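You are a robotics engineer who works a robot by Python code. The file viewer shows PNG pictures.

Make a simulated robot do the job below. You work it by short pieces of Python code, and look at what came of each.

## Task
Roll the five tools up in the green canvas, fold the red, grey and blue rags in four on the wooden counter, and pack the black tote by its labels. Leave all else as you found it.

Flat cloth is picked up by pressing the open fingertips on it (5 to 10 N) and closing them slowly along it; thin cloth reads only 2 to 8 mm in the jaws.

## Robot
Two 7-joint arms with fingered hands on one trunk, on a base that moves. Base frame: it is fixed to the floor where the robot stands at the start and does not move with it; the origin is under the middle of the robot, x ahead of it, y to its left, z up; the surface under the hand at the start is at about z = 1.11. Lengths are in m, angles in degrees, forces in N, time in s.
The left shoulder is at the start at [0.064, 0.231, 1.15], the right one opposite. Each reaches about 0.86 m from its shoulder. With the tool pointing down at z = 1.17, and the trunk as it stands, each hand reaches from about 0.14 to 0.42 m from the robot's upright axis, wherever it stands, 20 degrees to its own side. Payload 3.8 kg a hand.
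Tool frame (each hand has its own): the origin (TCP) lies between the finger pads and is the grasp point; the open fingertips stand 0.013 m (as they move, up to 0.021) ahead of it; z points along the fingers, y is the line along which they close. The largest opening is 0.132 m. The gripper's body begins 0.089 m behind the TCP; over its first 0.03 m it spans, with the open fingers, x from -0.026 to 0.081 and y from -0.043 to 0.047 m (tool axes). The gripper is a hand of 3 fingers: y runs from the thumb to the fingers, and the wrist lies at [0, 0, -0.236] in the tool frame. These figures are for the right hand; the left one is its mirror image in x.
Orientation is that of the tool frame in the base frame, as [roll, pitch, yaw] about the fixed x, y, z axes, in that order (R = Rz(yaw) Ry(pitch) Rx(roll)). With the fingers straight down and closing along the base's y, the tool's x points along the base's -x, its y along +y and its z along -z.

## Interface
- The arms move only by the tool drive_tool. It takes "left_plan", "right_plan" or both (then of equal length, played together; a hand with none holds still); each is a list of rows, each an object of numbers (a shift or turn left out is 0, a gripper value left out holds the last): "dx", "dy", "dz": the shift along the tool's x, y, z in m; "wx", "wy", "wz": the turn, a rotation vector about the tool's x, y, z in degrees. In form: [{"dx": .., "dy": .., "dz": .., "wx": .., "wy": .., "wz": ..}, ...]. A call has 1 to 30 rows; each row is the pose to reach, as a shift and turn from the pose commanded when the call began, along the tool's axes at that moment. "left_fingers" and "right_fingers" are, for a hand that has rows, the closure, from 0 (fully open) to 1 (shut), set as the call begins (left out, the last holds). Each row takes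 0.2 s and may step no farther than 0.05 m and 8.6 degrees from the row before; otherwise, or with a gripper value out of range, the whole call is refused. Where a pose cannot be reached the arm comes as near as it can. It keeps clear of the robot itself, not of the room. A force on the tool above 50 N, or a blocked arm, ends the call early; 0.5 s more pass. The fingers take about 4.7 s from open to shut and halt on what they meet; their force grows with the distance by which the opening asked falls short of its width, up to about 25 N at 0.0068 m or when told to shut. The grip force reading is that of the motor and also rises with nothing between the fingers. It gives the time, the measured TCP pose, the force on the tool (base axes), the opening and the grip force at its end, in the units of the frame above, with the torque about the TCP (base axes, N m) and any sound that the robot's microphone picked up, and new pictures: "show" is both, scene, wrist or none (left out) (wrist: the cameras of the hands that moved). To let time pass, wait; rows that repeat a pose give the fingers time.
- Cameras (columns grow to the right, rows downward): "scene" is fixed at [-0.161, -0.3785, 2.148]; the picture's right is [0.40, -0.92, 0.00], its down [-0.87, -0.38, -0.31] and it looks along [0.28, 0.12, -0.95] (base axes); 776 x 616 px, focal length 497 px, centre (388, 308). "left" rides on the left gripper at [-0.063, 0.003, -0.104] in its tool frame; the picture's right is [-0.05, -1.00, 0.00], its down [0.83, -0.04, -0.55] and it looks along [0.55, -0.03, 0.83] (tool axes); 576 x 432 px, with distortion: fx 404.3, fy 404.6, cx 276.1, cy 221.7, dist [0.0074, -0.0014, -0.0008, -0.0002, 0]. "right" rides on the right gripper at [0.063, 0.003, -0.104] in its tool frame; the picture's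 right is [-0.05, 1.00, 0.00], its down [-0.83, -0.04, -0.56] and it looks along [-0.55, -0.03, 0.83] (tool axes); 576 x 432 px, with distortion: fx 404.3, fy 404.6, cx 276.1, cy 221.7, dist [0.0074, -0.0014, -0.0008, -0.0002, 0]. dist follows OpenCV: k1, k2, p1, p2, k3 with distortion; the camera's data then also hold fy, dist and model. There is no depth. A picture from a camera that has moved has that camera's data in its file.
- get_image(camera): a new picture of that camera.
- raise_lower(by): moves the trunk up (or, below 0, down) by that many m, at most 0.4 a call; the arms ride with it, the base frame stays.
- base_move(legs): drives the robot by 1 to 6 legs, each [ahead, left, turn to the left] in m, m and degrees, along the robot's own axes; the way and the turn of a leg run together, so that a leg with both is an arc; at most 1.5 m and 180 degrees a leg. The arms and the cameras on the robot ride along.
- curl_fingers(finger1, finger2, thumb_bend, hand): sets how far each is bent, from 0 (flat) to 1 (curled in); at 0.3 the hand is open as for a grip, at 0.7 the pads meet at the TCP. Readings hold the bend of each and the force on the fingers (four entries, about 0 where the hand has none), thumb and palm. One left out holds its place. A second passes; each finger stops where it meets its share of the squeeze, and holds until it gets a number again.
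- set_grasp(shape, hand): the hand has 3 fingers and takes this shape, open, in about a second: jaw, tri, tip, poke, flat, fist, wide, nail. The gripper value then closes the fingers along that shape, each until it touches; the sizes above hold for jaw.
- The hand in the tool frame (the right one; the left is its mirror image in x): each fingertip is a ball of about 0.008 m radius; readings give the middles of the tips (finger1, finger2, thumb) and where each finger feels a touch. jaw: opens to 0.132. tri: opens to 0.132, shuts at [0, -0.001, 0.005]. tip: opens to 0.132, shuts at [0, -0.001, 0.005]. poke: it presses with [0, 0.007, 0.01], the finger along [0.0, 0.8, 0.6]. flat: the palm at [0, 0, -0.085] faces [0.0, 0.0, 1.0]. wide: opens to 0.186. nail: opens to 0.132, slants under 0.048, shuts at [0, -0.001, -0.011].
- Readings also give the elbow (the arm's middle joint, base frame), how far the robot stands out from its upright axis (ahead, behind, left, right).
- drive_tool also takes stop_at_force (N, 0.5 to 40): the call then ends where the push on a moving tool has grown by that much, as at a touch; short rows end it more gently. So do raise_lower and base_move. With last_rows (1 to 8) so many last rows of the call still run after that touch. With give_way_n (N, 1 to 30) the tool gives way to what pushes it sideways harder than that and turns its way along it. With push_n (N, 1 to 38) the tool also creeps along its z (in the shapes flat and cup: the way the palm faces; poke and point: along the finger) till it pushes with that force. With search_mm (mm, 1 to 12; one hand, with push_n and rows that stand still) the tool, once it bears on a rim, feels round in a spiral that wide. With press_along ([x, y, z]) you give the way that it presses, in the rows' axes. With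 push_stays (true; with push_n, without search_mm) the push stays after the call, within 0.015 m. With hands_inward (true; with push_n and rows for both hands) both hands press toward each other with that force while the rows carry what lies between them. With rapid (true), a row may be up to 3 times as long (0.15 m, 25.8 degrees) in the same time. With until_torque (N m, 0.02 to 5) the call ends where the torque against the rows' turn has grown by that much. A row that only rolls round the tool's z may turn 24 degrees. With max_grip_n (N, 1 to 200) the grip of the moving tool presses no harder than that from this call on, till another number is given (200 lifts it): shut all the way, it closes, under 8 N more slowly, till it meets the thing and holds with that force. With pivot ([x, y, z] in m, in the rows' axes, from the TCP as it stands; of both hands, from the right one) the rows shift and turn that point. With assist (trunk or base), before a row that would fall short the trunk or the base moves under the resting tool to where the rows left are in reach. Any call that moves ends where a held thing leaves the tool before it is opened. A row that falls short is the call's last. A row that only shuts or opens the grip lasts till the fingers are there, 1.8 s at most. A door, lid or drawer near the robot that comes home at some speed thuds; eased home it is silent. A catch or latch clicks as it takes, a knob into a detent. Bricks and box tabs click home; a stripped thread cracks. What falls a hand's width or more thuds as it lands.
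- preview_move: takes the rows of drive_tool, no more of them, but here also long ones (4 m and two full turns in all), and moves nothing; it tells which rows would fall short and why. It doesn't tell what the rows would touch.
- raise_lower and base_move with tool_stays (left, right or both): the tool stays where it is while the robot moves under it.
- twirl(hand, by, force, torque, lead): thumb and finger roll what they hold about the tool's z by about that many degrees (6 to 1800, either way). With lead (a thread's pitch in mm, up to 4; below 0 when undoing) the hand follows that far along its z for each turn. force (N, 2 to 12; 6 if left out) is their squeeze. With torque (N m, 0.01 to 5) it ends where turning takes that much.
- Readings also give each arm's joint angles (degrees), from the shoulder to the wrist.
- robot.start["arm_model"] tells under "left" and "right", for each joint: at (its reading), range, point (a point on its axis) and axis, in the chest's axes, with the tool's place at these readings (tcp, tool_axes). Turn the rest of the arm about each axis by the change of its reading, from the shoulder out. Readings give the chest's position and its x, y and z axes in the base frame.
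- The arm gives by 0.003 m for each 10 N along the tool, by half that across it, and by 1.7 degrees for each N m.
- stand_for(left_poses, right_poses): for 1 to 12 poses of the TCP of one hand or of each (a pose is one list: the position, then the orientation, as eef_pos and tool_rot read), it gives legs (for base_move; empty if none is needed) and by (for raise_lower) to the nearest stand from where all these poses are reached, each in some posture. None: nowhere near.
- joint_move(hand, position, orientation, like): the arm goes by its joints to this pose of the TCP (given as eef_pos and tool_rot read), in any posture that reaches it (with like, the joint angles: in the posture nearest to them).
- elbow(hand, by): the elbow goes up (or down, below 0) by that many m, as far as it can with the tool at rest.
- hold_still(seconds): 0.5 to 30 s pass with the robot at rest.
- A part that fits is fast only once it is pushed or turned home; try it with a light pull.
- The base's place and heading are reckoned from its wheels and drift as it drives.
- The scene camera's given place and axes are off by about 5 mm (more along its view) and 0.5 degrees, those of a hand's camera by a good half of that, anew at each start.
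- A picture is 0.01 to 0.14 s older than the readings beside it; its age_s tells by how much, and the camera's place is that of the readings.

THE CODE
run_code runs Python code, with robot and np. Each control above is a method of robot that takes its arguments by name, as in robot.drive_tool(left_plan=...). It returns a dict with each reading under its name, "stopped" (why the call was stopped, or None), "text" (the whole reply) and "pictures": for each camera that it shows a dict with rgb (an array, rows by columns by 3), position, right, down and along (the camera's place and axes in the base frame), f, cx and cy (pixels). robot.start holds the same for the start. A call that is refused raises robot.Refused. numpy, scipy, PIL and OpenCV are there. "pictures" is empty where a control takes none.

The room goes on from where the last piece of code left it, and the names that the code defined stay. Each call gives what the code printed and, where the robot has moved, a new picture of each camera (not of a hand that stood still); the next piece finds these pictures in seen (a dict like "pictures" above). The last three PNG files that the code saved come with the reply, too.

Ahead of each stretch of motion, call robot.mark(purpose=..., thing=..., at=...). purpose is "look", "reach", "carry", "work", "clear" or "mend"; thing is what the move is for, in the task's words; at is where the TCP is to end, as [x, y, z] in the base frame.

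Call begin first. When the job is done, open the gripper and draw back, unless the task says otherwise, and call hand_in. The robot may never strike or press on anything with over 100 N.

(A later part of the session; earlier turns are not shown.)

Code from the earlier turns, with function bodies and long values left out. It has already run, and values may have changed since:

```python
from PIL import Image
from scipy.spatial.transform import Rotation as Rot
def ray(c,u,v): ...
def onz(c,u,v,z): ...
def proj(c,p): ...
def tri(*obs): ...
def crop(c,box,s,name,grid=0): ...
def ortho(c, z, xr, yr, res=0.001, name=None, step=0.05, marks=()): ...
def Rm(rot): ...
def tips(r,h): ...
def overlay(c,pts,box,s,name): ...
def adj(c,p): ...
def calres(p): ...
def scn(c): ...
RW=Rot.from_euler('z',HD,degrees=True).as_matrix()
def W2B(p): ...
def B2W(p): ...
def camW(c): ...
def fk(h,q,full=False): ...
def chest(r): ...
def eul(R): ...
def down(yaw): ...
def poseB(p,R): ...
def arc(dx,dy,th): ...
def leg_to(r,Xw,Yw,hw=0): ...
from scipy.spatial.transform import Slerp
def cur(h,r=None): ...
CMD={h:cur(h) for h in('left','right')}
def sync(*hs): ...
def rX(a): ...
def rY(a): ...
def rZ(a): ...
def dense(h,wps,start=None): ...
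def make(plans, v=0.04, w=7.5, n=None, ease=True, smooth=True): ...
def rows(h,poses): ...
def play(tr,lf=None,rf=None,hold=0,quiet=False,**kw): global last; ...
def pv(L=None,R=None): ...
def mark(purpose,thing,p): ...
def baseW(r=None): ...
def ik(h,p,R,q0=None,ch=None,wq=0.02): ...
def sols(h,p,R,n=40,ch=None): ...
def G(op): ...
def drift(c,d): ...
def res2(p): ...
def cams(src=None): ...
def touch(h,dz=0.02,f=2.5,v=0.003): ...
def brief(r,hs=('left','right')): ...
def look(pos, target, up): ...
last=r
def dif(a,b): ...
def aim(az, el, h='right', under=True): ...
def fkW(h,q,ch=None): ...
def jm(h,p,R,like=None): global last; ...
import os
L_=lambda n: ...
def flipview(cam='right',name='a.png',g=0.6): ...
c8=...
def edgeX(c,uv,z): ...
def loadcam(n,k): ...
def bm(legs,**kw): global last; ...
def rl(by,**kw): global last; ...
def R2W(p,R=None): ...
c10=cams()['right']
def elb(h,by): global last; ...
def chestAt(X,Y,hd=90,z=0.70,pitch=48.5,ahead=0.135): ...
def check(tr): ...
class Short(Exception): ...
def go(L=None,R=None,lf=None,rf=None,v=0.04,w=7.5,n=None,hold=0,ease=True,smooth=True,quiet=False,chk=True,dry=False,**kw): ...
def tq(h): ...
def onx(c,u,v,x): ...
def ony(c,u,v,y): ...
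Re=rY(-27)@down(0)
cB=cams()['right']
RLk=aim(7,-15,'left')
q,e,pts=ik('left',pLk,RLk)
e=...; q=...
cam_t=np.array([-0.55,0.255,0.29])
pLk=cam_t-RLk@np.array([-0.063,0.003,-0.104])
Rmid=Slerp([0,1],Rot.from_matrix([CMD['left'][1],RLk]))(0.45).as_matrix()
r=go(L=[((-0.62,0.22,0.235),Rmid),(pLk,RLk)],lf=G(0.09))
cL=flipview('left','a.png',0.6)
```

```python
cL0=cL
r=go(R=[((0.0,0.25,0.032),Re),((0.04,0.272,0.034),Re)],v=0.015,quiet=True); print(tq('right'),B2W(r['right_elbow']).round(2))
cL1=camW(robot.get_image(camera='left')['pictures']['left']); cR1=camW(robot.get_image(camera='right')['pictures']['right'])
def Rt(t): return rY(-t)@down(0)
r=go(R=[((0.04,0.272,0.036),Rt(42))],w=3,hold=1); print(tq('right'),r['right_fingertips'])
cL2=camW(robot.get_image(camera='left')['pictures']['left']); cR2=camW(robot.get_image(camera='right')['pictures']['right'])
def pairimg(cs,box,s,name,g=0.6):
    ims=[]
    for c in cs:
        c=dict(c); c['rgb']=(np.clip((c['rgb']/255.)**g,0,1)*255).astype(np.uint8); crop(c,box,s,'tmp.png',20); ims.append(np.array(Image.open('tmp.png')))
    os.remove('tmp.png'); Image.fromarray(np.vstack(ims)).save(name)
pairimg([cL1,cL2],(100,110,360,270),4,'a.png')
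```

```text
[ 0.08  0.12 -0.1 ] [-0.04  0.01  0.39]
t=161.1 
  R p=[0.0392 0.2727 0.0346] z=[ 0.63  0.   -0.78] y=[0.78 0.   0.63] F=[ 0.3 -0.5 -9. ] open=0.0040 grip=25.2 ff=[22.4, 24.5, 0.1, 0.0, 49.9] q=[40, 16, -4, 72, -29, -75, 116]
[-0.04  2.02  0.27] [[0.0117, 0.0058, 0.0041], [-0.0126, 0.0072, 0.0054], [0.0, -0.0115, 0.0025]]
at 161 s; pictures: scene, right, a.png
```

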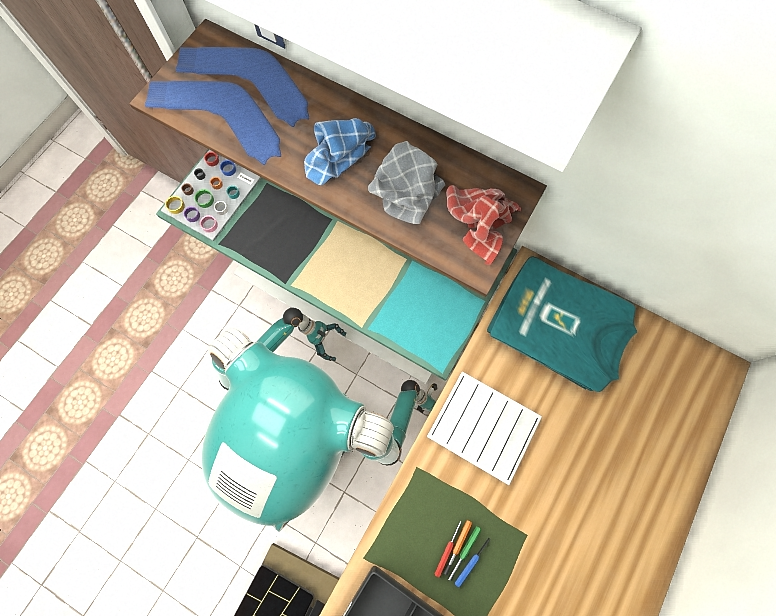

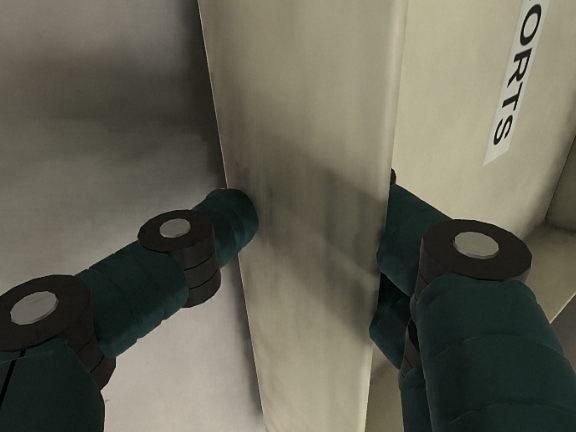

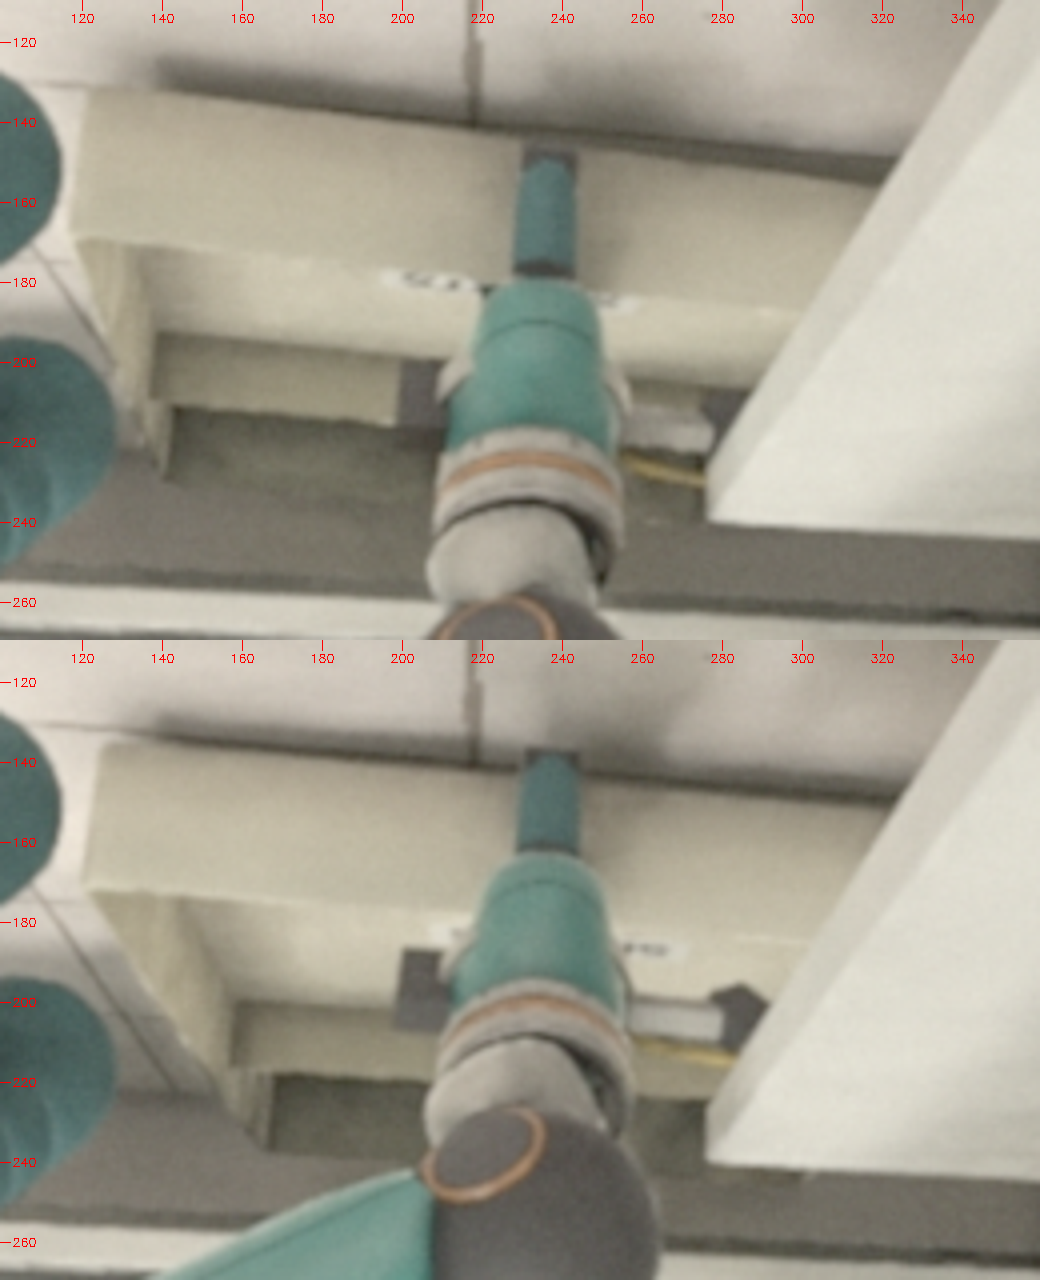

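```python
print('before',onx(cL1,141,229,0.52),onx(cL1,142,211,0.345),onx(cL1,117,168,0.02))
print('after',onx(cL2,166,237,0.54),onx(cL2,302,244,0.54),onx(cL2,167,218,0.367),onx(cL2,275,224.5,0.367),onx(cL2,120,172,0.04),onx(cL2,300,184,0.04))
print('skirting foot',onz(cL2,135,222,0),onx(cL2,135,222,0.69))
```

```text
before [0.52   0.0632 0.0524] [0.345  0.092  0.0509] [0.02   0.1099 0.0777]
after [0.54   0.1259 0.0649] [0.54   0.4974 0.0598] [0.367  0.1442 0.0568] [0.367  0.3927 0.0538] [0.04   0.1098 0.0758] [0.04   0.3811 0.0699]
skirting foot [0.6636 0.0182 0.    ] [ 0.69    0.013  -0.0063]
at 161 s; pictures: none, as the robot has not moved
```

```python
def Rt(t,yaw=-2.5): return rZ(yaw)@rY(-t)@down(0)
mark('mend','yellow tool',[0.185,0.27,0.04])
r=go(R=[((0.05,0.272,0.042),Rt(45.5)),((0.155,0.272,0.042),Rt(45.5))],v=0.03,w=4,quiet=True); print(tq('right'))
r=go(R=[(0.205,0.272,0.042)],v=0.005,ease=False,stop_at_force=3.5); print(tq('right'),B2W(r['right_elbow']).round(2))
cL3=camW(robot.get_image(camera='left')['pictures']['left']); pairimg([cL3],(100,110,360,290),5,'a.png')
```

```text
[0.11 2.09 0.14]
t=164.4 STOPPED: stopped in row 4 (right hand): the force on the tool changed by as much as was asked; the commanded pose now l 
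  R p=[0.1611 0.2737 0.0416] z=[ 0.71 -0.02 -0.7 ] y=[ 0.7  -0.03  0.71] F=[-0.2 -1.4 -9.2] open=0.0043 grip=24.6 ff=[25.4, 21.8, 0.0, 0.0, 52.0] q=[41, 25, 0, 61, -27, -68, 118]
[0.12 2.07 0.14] [-0.02  0.05  0.4 ]
at 164 s; pictures: scene, right, a.png
```

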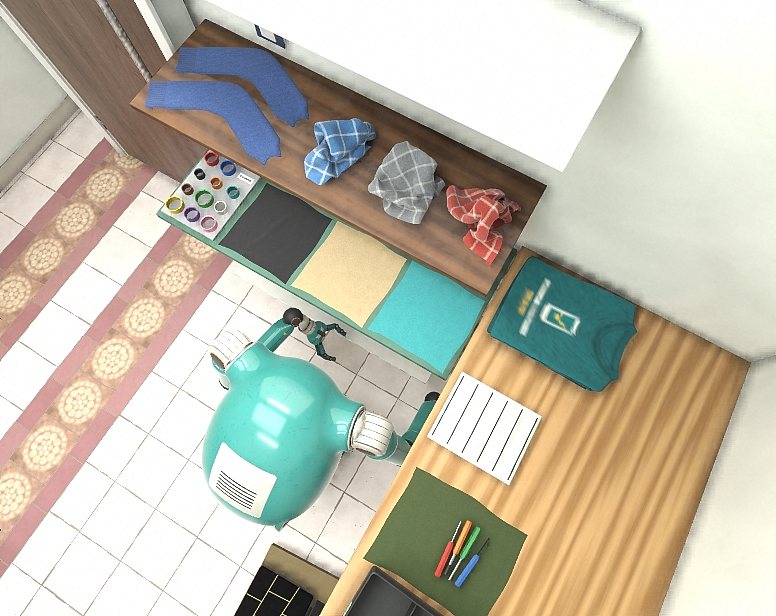

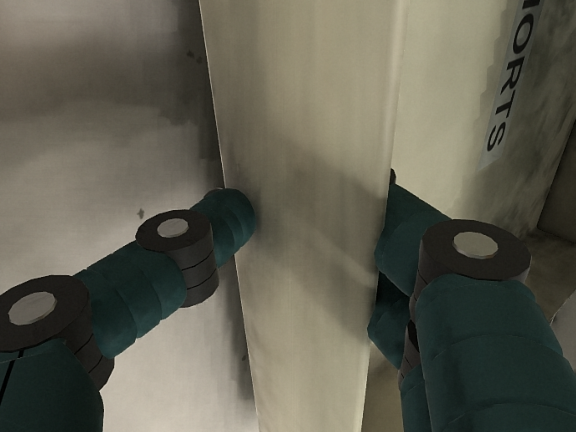

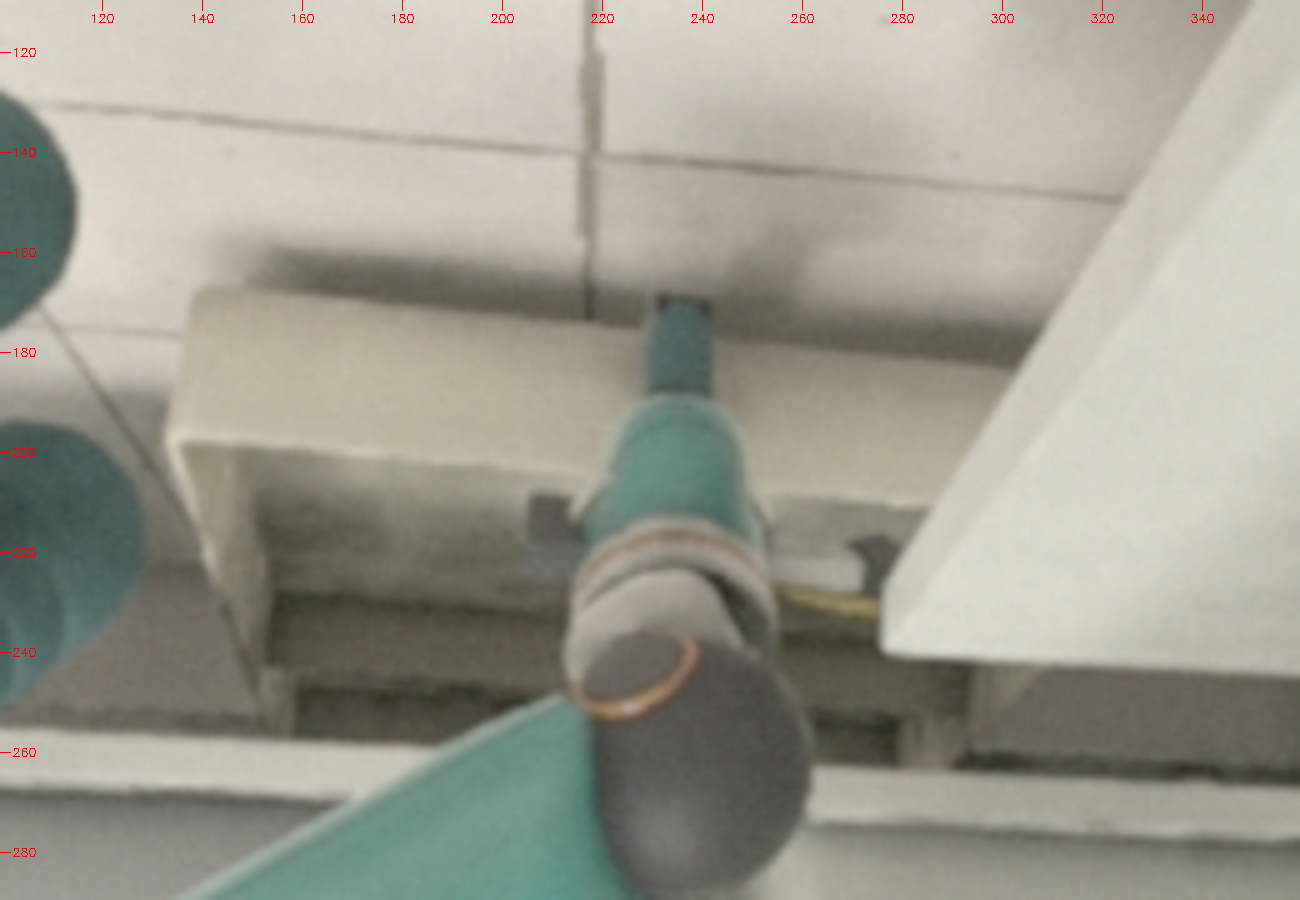

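```python
print(onx(cL3,153,243,0.488),onx(cL3,281,253,0.488),onx(cL3,133,198,0.163))
CMD['right']=(np.array([0.161,0.2725,0.042]),Rt(45.5))
r=go(R=[(0.195,0.2725,0.042)],v=0.003,ease=False,stop_at_force=5); print(tq('right'))
```

```text
[0.488  0.1018 0.0931] [0.488  0.4295 0.0986] [0.163  0.1072 0.0771]
t=165.4 STOPPED: stopped in row 3 (right hand): the force on the tool changed by as much as was asked; the commanded pose now l 
  R p=[0.1614 0.2726 0.0418] z=[ 0.71 -0.02 -0.7 ] y=[ 0.7  -0.03  0.71] F=[ 0.1 -1.1 -9.2] open=0.0043 grip=25.0 ff=[25.3, 22.3, 0.0, 0.0, 51.9] q=[41, 25, 0, 62, -27, -68, 118]
[0.09 2.07 0.14]
at 165 s; pictures: scene
```

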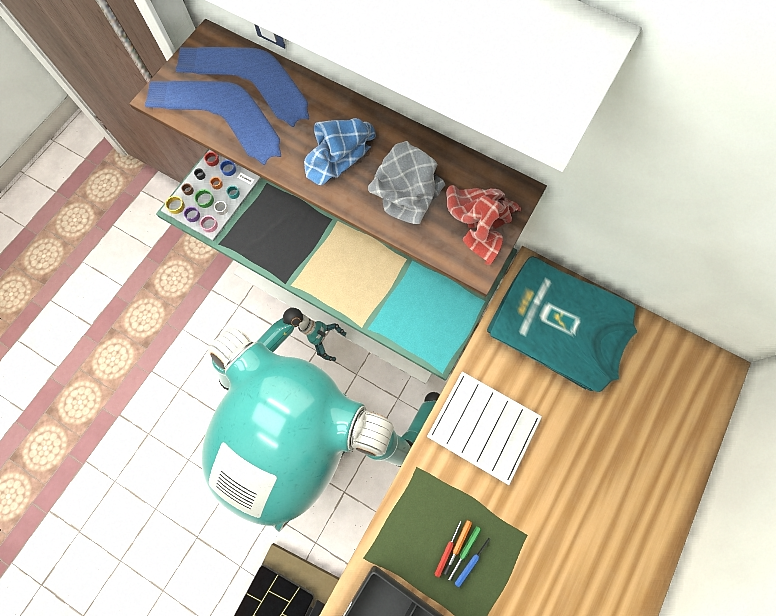

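```python
print('t143 joints',[onz(cB,*uv,0).round(3) for uv in [(277,385),(283,430),(437,348),(418,428),(0,68),(180,39),(64,420),(236,343)]])
print('left cam joints',[onz(cL3,*uv,0).round(3) for uv in [(218,76),(218,141),(110,131),(320,149),(110,175),(135,177),(135,223)]])
print(onz(cL0,218.5,62,0))
```

```text
t143 joints [array([-0.141, -0.057,  0.   ]), array([-0.139, -0.136,  0.   ]), array([ 0.075, -0.138,  0.   ]), array([ 0.079, -0.322,  0.   ]), array([-0.254,  0.242,  0.   ]), array([-0.177,  0.244,  0.   ]), array([-0.3  ,  0.019,  0.   ]), array([-0.174,  0.022,  0.   ])]
left cam joints [array([-0.115,  0.244,  0.   ]), array([0.062, 0.248, 0.   ]), array([0.066, 0.08 , 0.   ]), array([0.054, 0.417, 0.   ]), array([0.27 , 0.035, 0.   ]), array([0.269, 0.084, 0.   ]), array([0.676, 0.016, 0.   ])]
[-0.1418  0.2448  0.    ]
at 165 s; pictures: none, as the robot has not moved
```

```python
r=go(R=[((0.158,0.2725,0.037),Rt(43))],n=3,hold=1); print(tq('right'))
cL4=camW(robot.get_image(camera='left')['pictures']['left']); pairimg([cL4],(100,160,400,290),5,'a.png',0.45)
```

```text
t=167.1 
  R p=[0.1582 0.2712 0.0382] z=[ 0.68 -0.03 -0.73] y=[ 0.73 -0.03  0.68] F=[ 0.4 -1.1 -8.9] open=0.0043 grip=24.8 ff=[25.0, 22.4, 0.0, 0.0, 51.1] q=[40, 25, 0, 63, -24, -68, 116]
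[0.08 2.1  0.14]
at 167 s; pictures: scene, right, a.png
```

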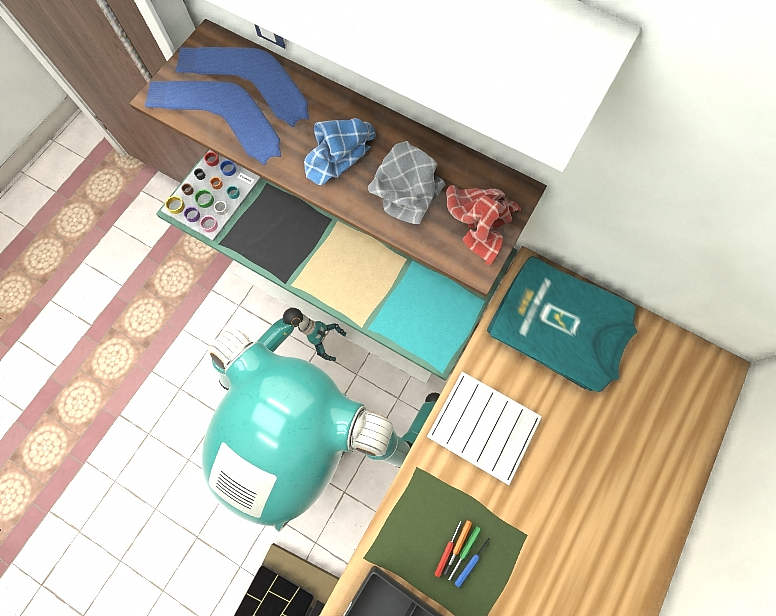

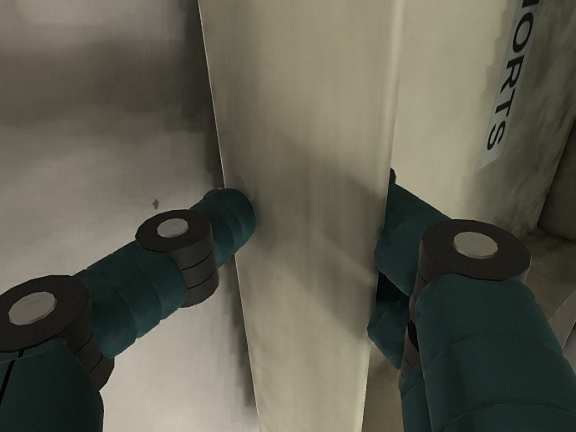

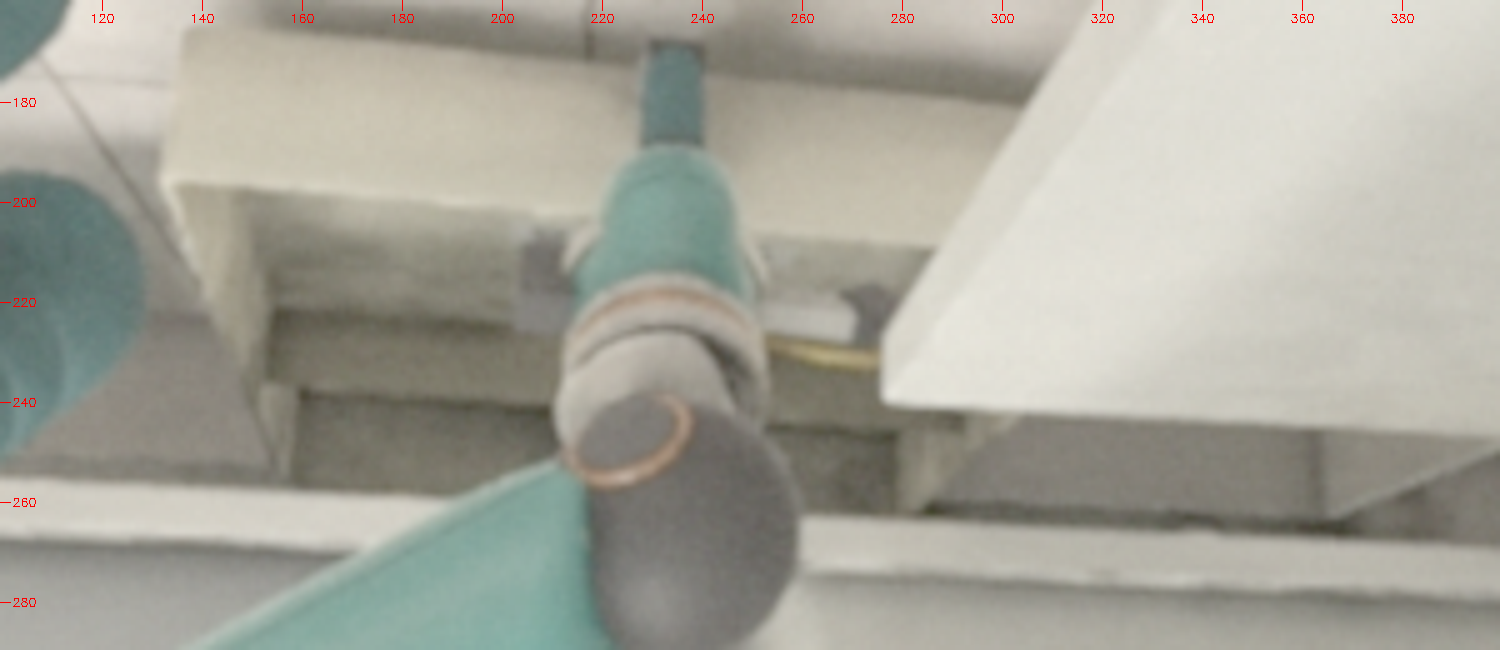

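```python
print(onx(cL4,153,236,0.485),onx(cL4,281,246,0.485),onx(cL4,156,255.5,0.66),onx(cL4,282,262,0.66),onx(cL4,132,195,0.16))
print('room corner',onx(cL4,364,262,0.70),onx(cL4,364,262,0.72))
r=go(R=[(0.225,0.2725,0.037)],v=0.004,ease=False,stop_at_force=4); print(tq('right'))
```

```text
[0.485  0.1004 0.0758] [0.485  0.4285 0.0805] [0.66   0.0889 0.0966] [0.66   0.4625 0.0943] [0.16   0.1056 0.0726]
room corner [0.7    0.7411 0.0722] [0.72   0.7489 0.0687]
t=168.2 STOPPED: stopped in row 3 (right hand): the force on the tool changed by as much as was asked; the commanded pose now l 
  R p=[0.1603 0.2715 0.0369] z=[ 0.68 -0.03 -0.73] y=[ 0.73 -0.03  0.68] F=[ 0. -1. -9.] open=0.0043 grip=25.0 ff=[25.6, 22.2, 0.0, 0.0, 51.7] q=[41, 25, 1, 62, -24, -67, 116]
[0.08 2.09 0.12]
at 168 s; pictures: scene
```

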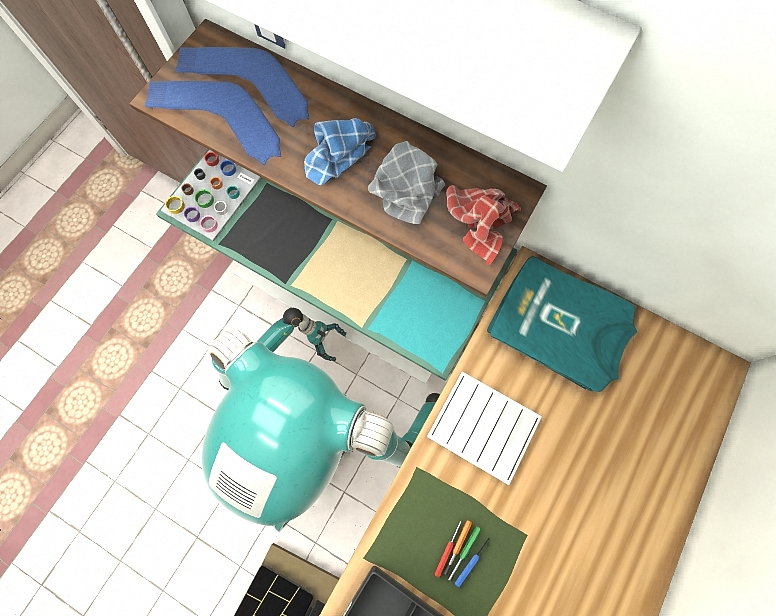

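```python
r=go(R=[((0.158,0.2725,0.037),Rt(40.3))],n=3,hold=1,quiet=True); print(tq('right'))
cL5=camW(robot.get_image(camera='left')['pictures']['left'])
r=go(R=[(0.225,0.2725,0.037)],v=0.004,ease=False,stop_at_force=4); print(tq('right'))
pairimg([cL5],(100,160,400,290),5,'a.png',0.45)
```

```text
[0.09 2.16 0.09]
t=170.5 STOPPED: stopped in row 3 (right hand): the force on the tool changed by as much as was asked; the commanded pose now l 
  R p=[0.1596 0.2722 0.0379] z=[ 0.65 -0.02 -0.76] y=[ 0.76 -0.03  0.65] F=[-0.2 -1.4 -9. ] open=0.0043 grip=25.7 ff=[25.1, 21.7, 0.1, 0.0, 50.3] q=[40, 25, 2, 64, -21, -67, 113]
[0.13 2.09 0.09]
at 171 s; pictures: scene, a.png
```

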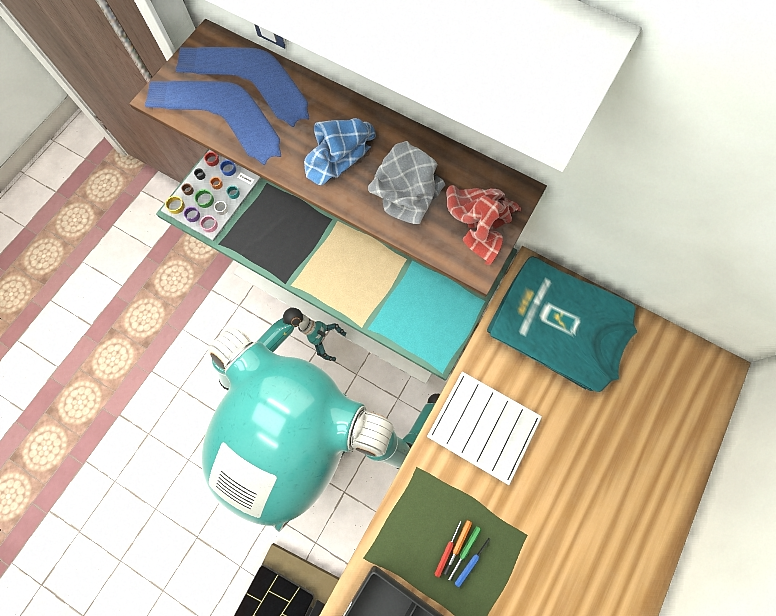

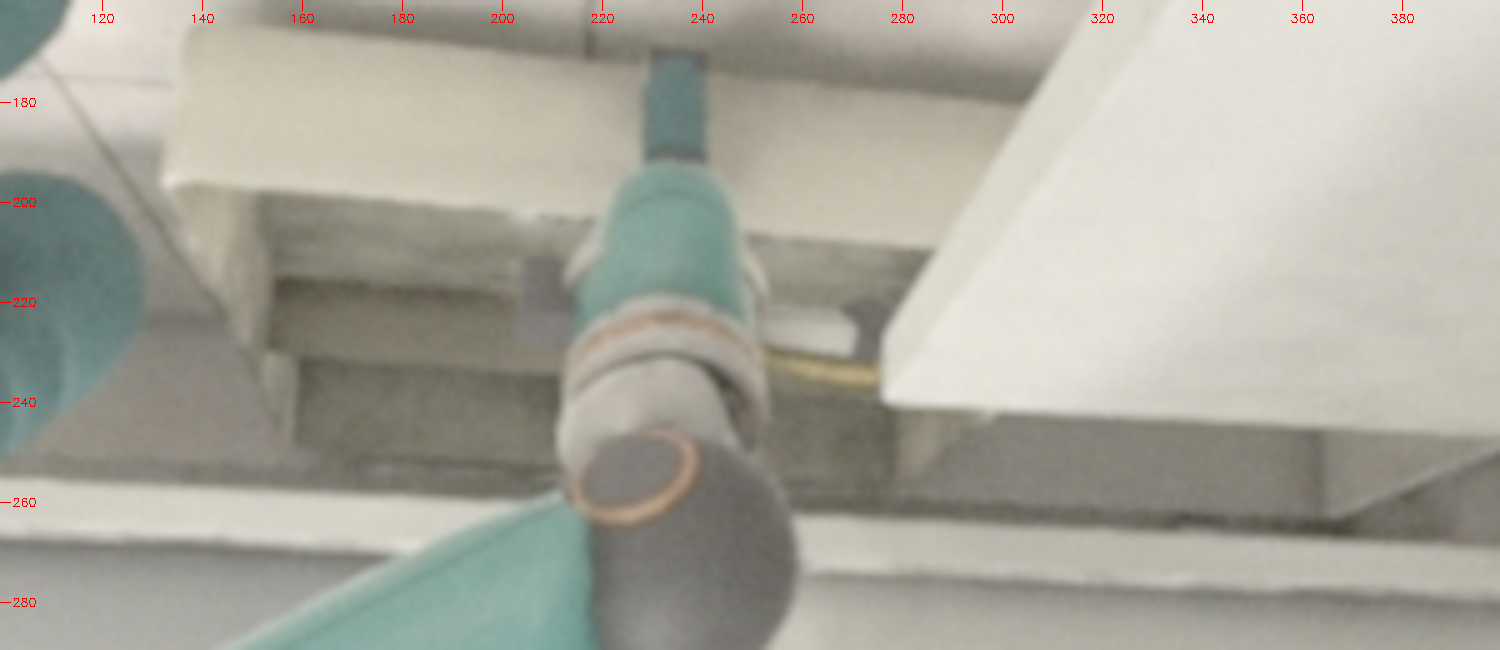

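```python
YW=-1.0
r=go(R=[((0.158,0.281,0.038),Rt(40.5,YW))],n=2,quiet=True)
r=go(R=[(0.18,0.281,0.038)],v=0.003,ease=False,stop_at_force=3,quiet=True)
px=cur('right')[0][0]; print(px)
CMD['right']=(np.array([px,0.281,0.038]),Rt(40.5,YW))
def rawtq(): return np.array(last['right_wrist_torque'])@RW
T0=rawtq(); F0=last['right_wrist_force'][2]
for t in (39.5,38.7,37.9,37.1,36.3):
    r=go(R=[((px,0.281,0.038),Rt(t,YW))],n=1,hold=2,quiet=True); print(t,(rawtq()-T0).round(2),round(r['right_wrist_force'][2]-F0,2),cur('right')[0])
    if T0[1]-rawtq()[1]>0.18: break
TILT=t
cL6=camW(robot.get_image(camera='left')['pictures']['left']); pairimg([cL6],(100,160,400,290),5,'a.png',0.45)
```

```text
t=173.0 STOPPED: stopped in row 6 (right hand): the force on the tool changed by as much as was asked; the commanded pose now l 
  R p=[0.1664 0.2808 0.0379] z=[ 0.65 -0.   -0.76] y=[ 0.76 -0.01  0.65] F=[-0.4 -0.9 -9.2] open=0.0040 grip=25.2 ff=[24.0, 22.5, 0.0, 0.0, 50.2] q=[40, 26, 2, 63, -21, -65, 112]
0.16639095466446846
39.5 [0.04 0.03 0.03] 0.4 [0.1664 0.2807 0.0381]
38.7 [ 0.03 -0.11  0.01] 0.1 [0.1665 0.2803 0.0383]
37.9 [ 0.07 -0.32 -0.01] 1.1 [0.1666 0.2803 0.0389]
at 175 s; pictures: scene, right, a.png
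```

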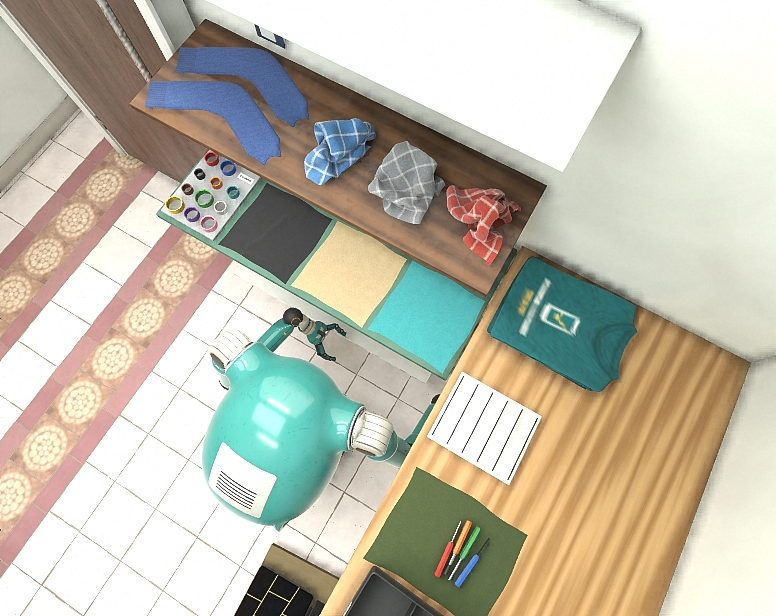

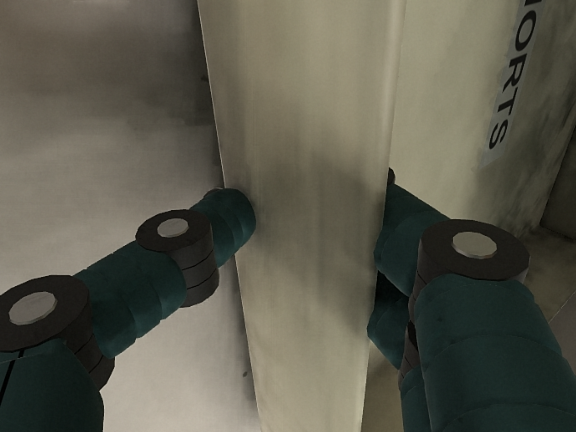

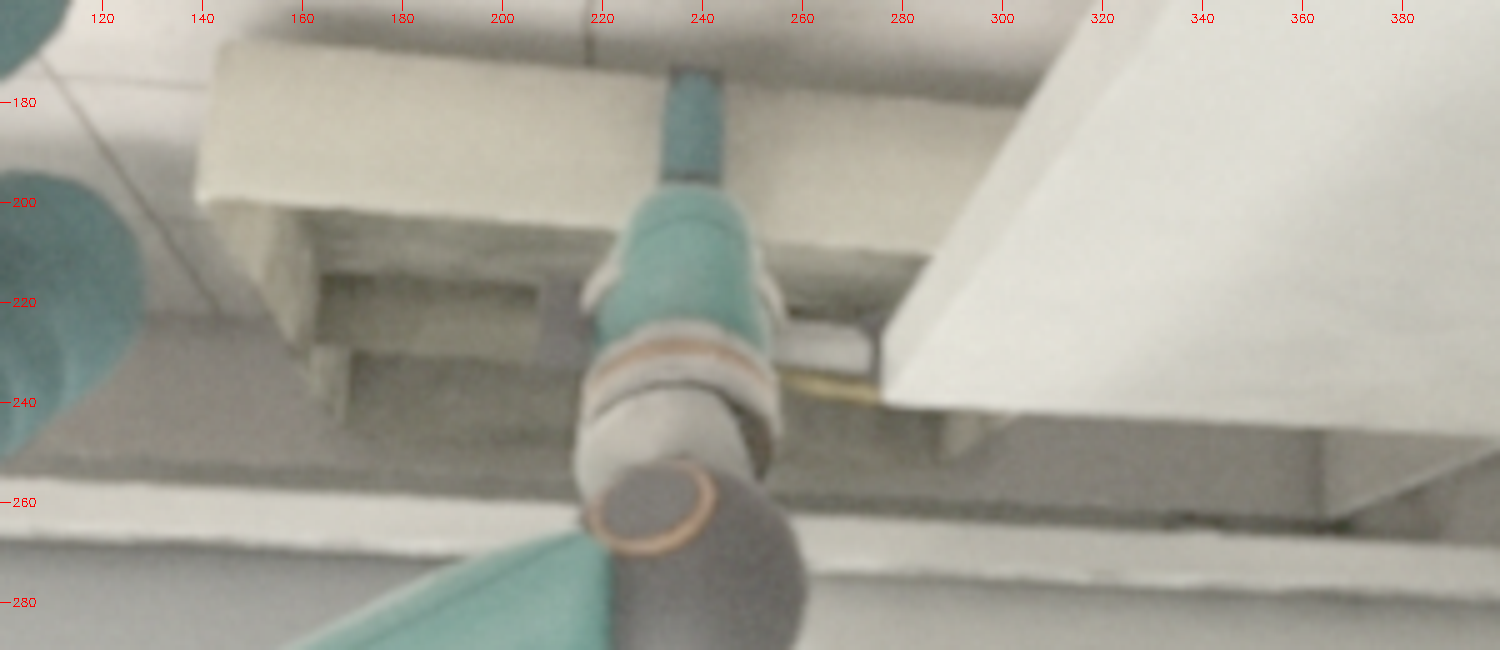

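```python
def stroke(x0,y0,z0,t0,contact,end,yaw=YW):
    # contact: list of pull distances with the tray still down; then lift while moving on
    ps=[(np.array([x0-d,y0,z0]),Rt(t0,yaw)) for d in contact]
    x=x0-contact[-1]-0.048
    ps.append((np.array([x,y0,z0+0.004]),Rt(t0+2.5,yaw)))
    rest=make({'right':[]},n=1) if False else None
    p=ps[-1][0]; end=np.array(end,float); n=max(2,int(np.ceil(np.linalg.norm(end-p)/0.035)))
    for i in range(1,n+1):
        s=i/n; s=1-(1-s)**1.4
        ps.append((p+(end-p)*s,Rt(t0+2.5+min(1,i)*1.0,yaw)))
    return play({'right':ps})
mark('mend','yellow tool',[0.03,0.16,0.043])
r=stroke(px,0.281,0.038,TILT,[0.033],(0.03,0.16,0.043)); print(tq('right'))
cL7=camW(robot.get_image(camera='left')['pictures']['left']); pairimg([cL7],(140,150,340,270),7,'a.png',0.5)
```

```text
t=176.8 
  R p=[0.0299 0.1592 0.0439] z=[ 0.66 -0.01 -0.75] y=[ 0.75 -0.02  0.66] F=[ 0.4 -1.3 -8.8] open=0.0040 grip=25.0 ff=[24.3, 22.8, 0.1, 0.1, 50.8] q=[24, 14, -9, 84, -35, -77, 124]
[0.09 2.2  0.14]
at 177 s; pictures: scene, right, a.png
```

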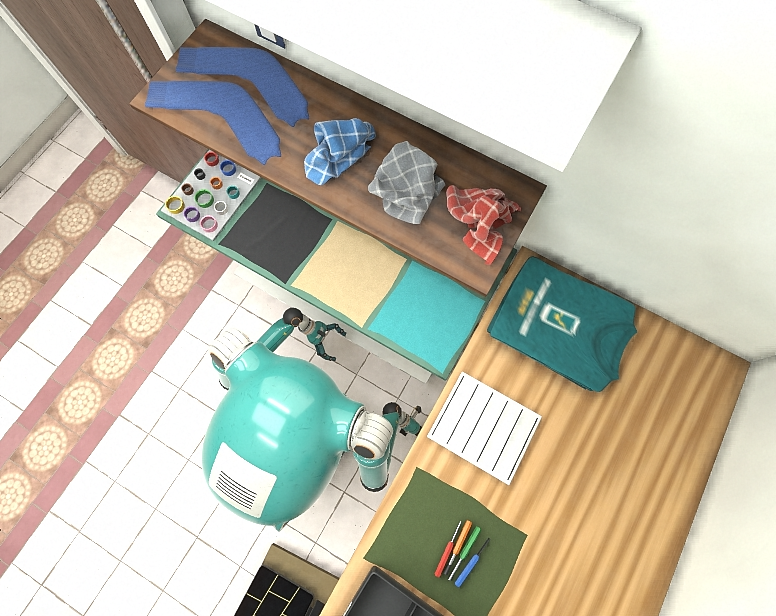

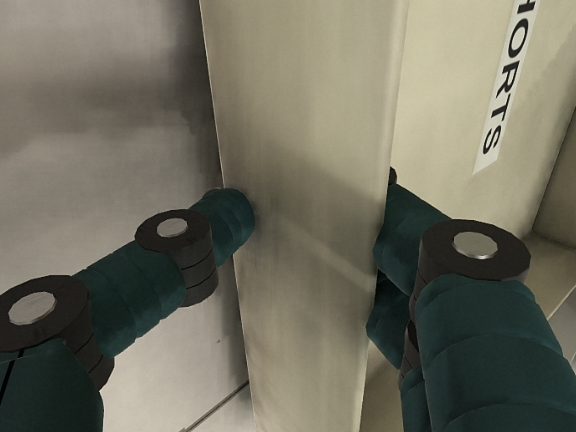

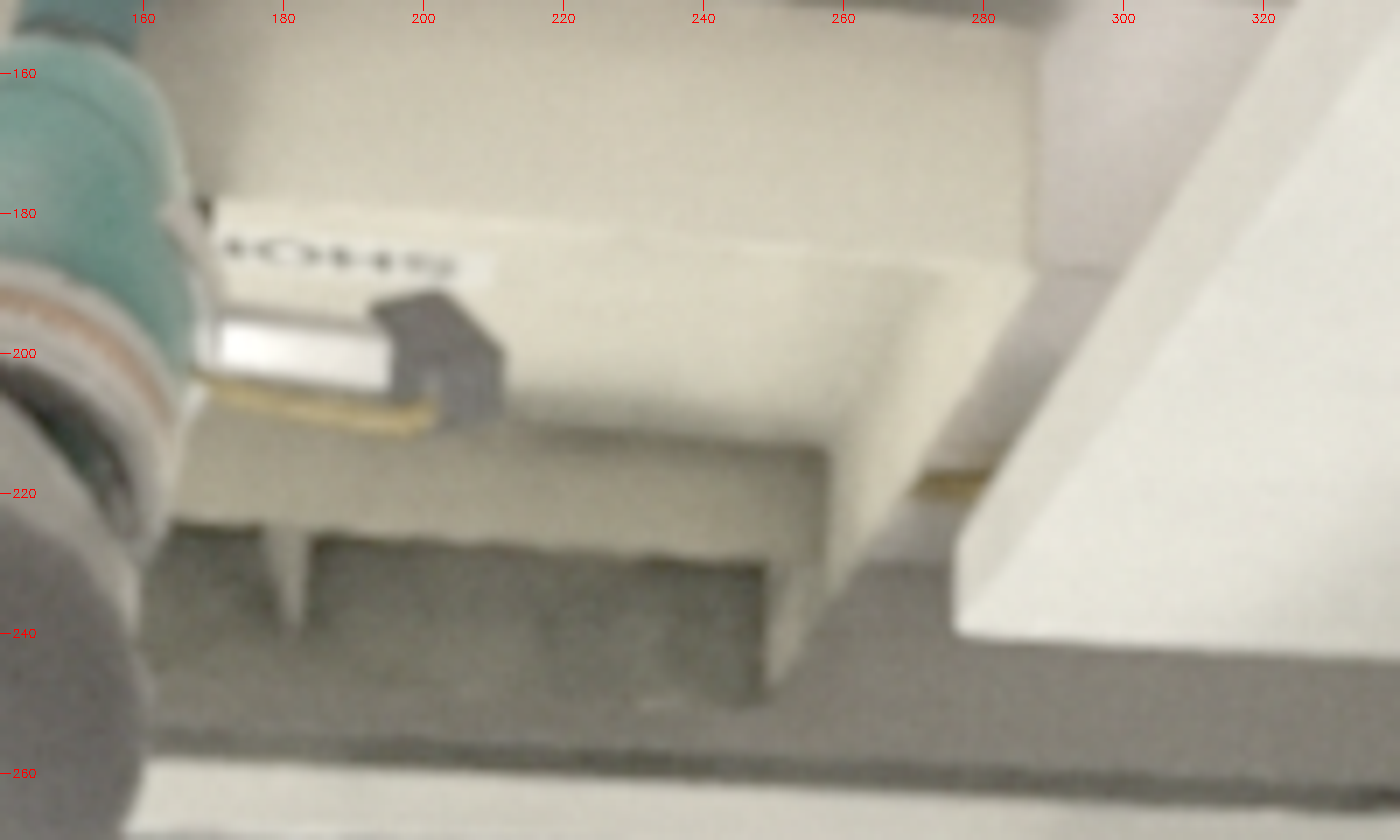

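```python
def floorX(c,u,v,z=0.0065):
    # correct the camera's range bias with the joints (true 0.075, 0.292) and the skirting (0.722) at Y=0
    p=onz(c,u,v,z); return p
print('tool',onz(cL7,276,219,0.0065),'skirt',onz(cL7,270,229.8,0),'joint',onz(cL7,293,188,0))
```

```text
tool [0.49   0.4135 0.0065] skirt [0.6435 0.4196 0.    ] joint [0.2537 0.4119 0.    ]
at 177 s; pictures: none, as the robot has not moved
```

```python
YW=1.0
def settle(x,y,t0=40.0,z=0.038):
    r=go(R=[((x,y,z),Rt(t0,YW))],n=1,hold=2,quiet=True); T0=rawtq()
    for t in np.arange(t0-1.6,t0-6,-0.8):
        r=go(R=[((x,y,z),Rt(t,YW))],n=1,hold=2,quiet=True); print(round(t,1),(rawtq()-T0).round(2))
        if T0[1]-rawtq()[1]>0.2: break
    return t
r=go(R=[((0.08,0.235,0.043),Rt(41.4,YW)),((0.15,0.258,0.041),Rt(41,YW))],v=0.03,quiet=True); print(tq('right'))
TILT=settle(0.15,0.258,40.2)
r=stroke(0.15,0.258,0.038,TILT,[0.03,0.078,0.126,0.17],(-0.095,0.255,0.043),YW); print(tq('right'),B2W(r['right_elbow']).round(2))
cL7=camW(robot.get_image(camera='left')['pictures']['left']); pairimg([cL7],(140,90,420,270),5,'a.png',0.5)
```

```text
[-0.03  2.17  0.09]
38.6 [ 0.03 -0.24  0.08]
t=183.3 
  R p=[-0.0951  0.2546  0.0434] z=[ 0.67  0.01 -0.74] y=[0.74 0.02 0.67] F=[ 0.2 -0.9 -9.3] open=0.0045 grip=24.8 ff=[25.7, 21.5, 0.1, 0.0, 50.5] q=[42, 4, -14, 70, -41, -86, 126]
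[-0.06  2.15  0.1 ] [-0.14  0.03  0.38]
at 184 s; pictures: scene, right, a.png
```

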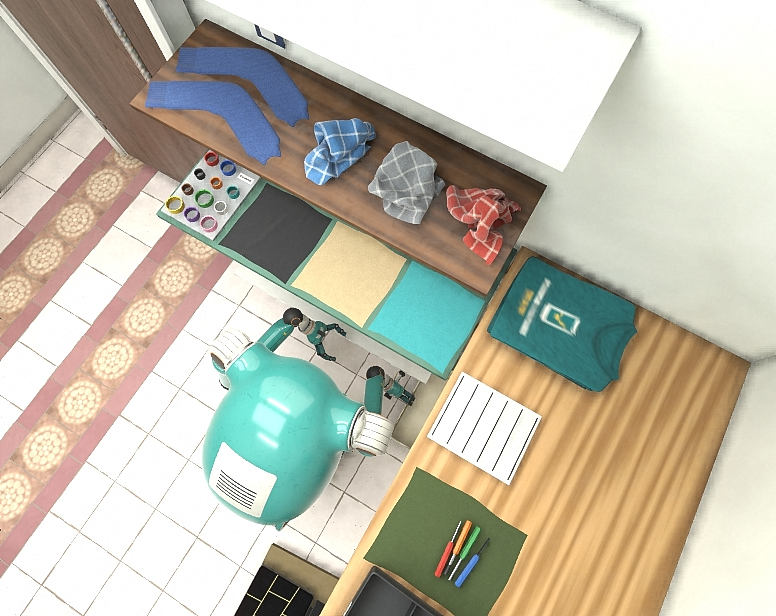

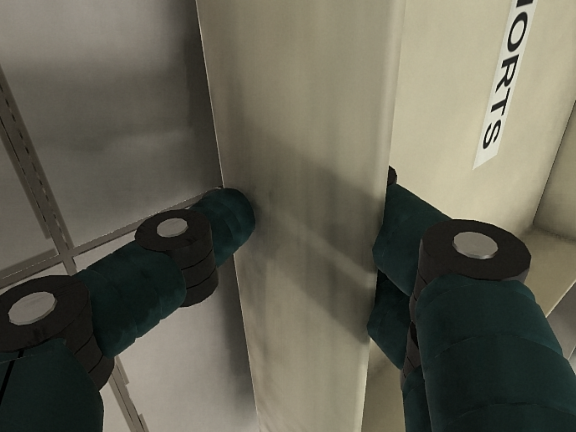

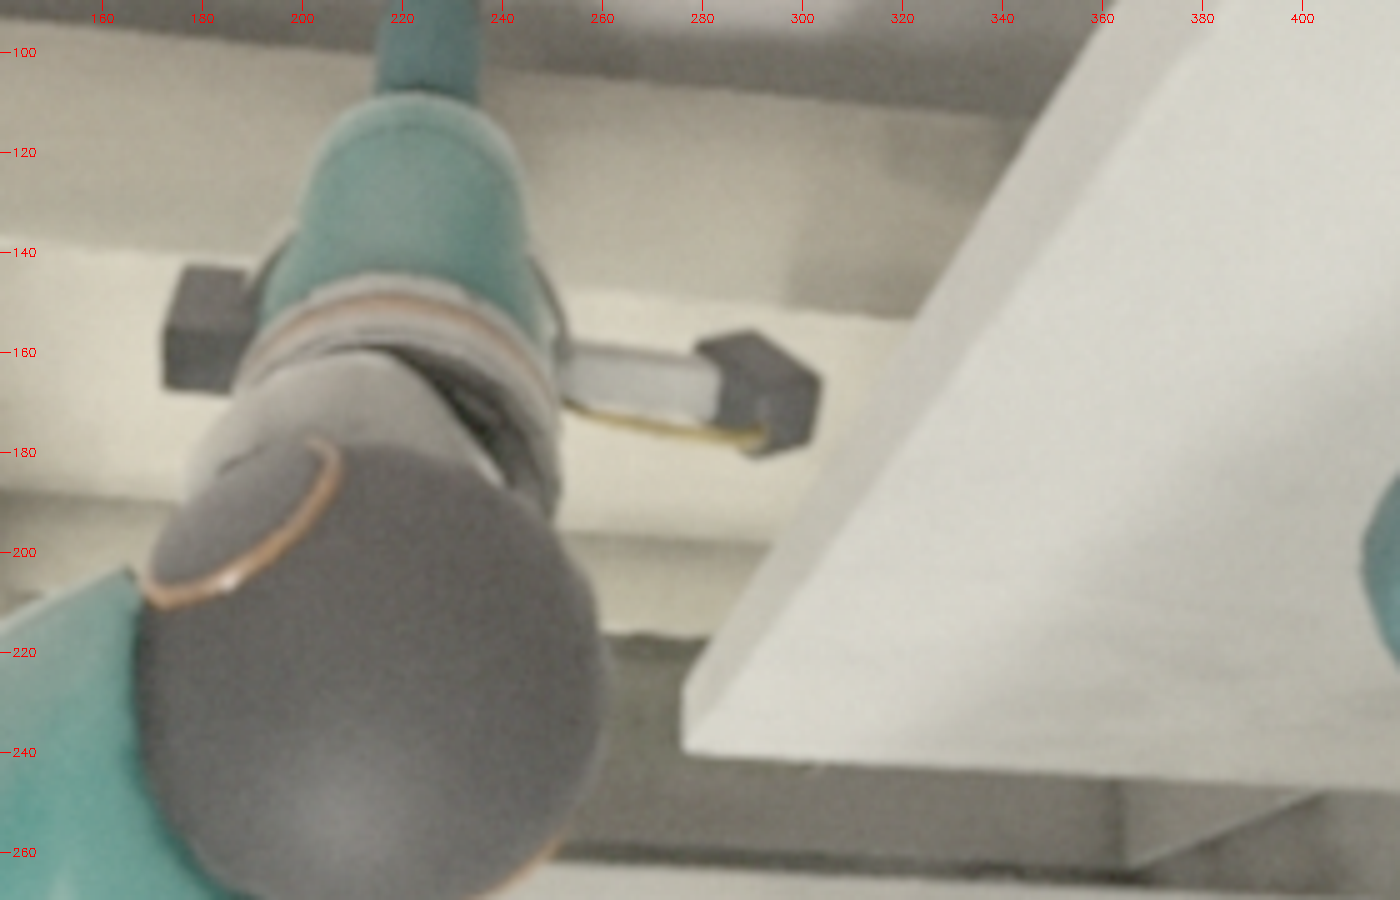

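```python
r=go(R=[((0.04,0.135,0.044),Rt(42,YW))],v=0.035,quiet=True)
cL7=camW(robot.get_image(camera='left')['pictures']['left']); pairimg([cL7],(160,80,420,260),5,'a.png',0.6)
```

```text
at 186 s; pictures: scene, right, a.png
```

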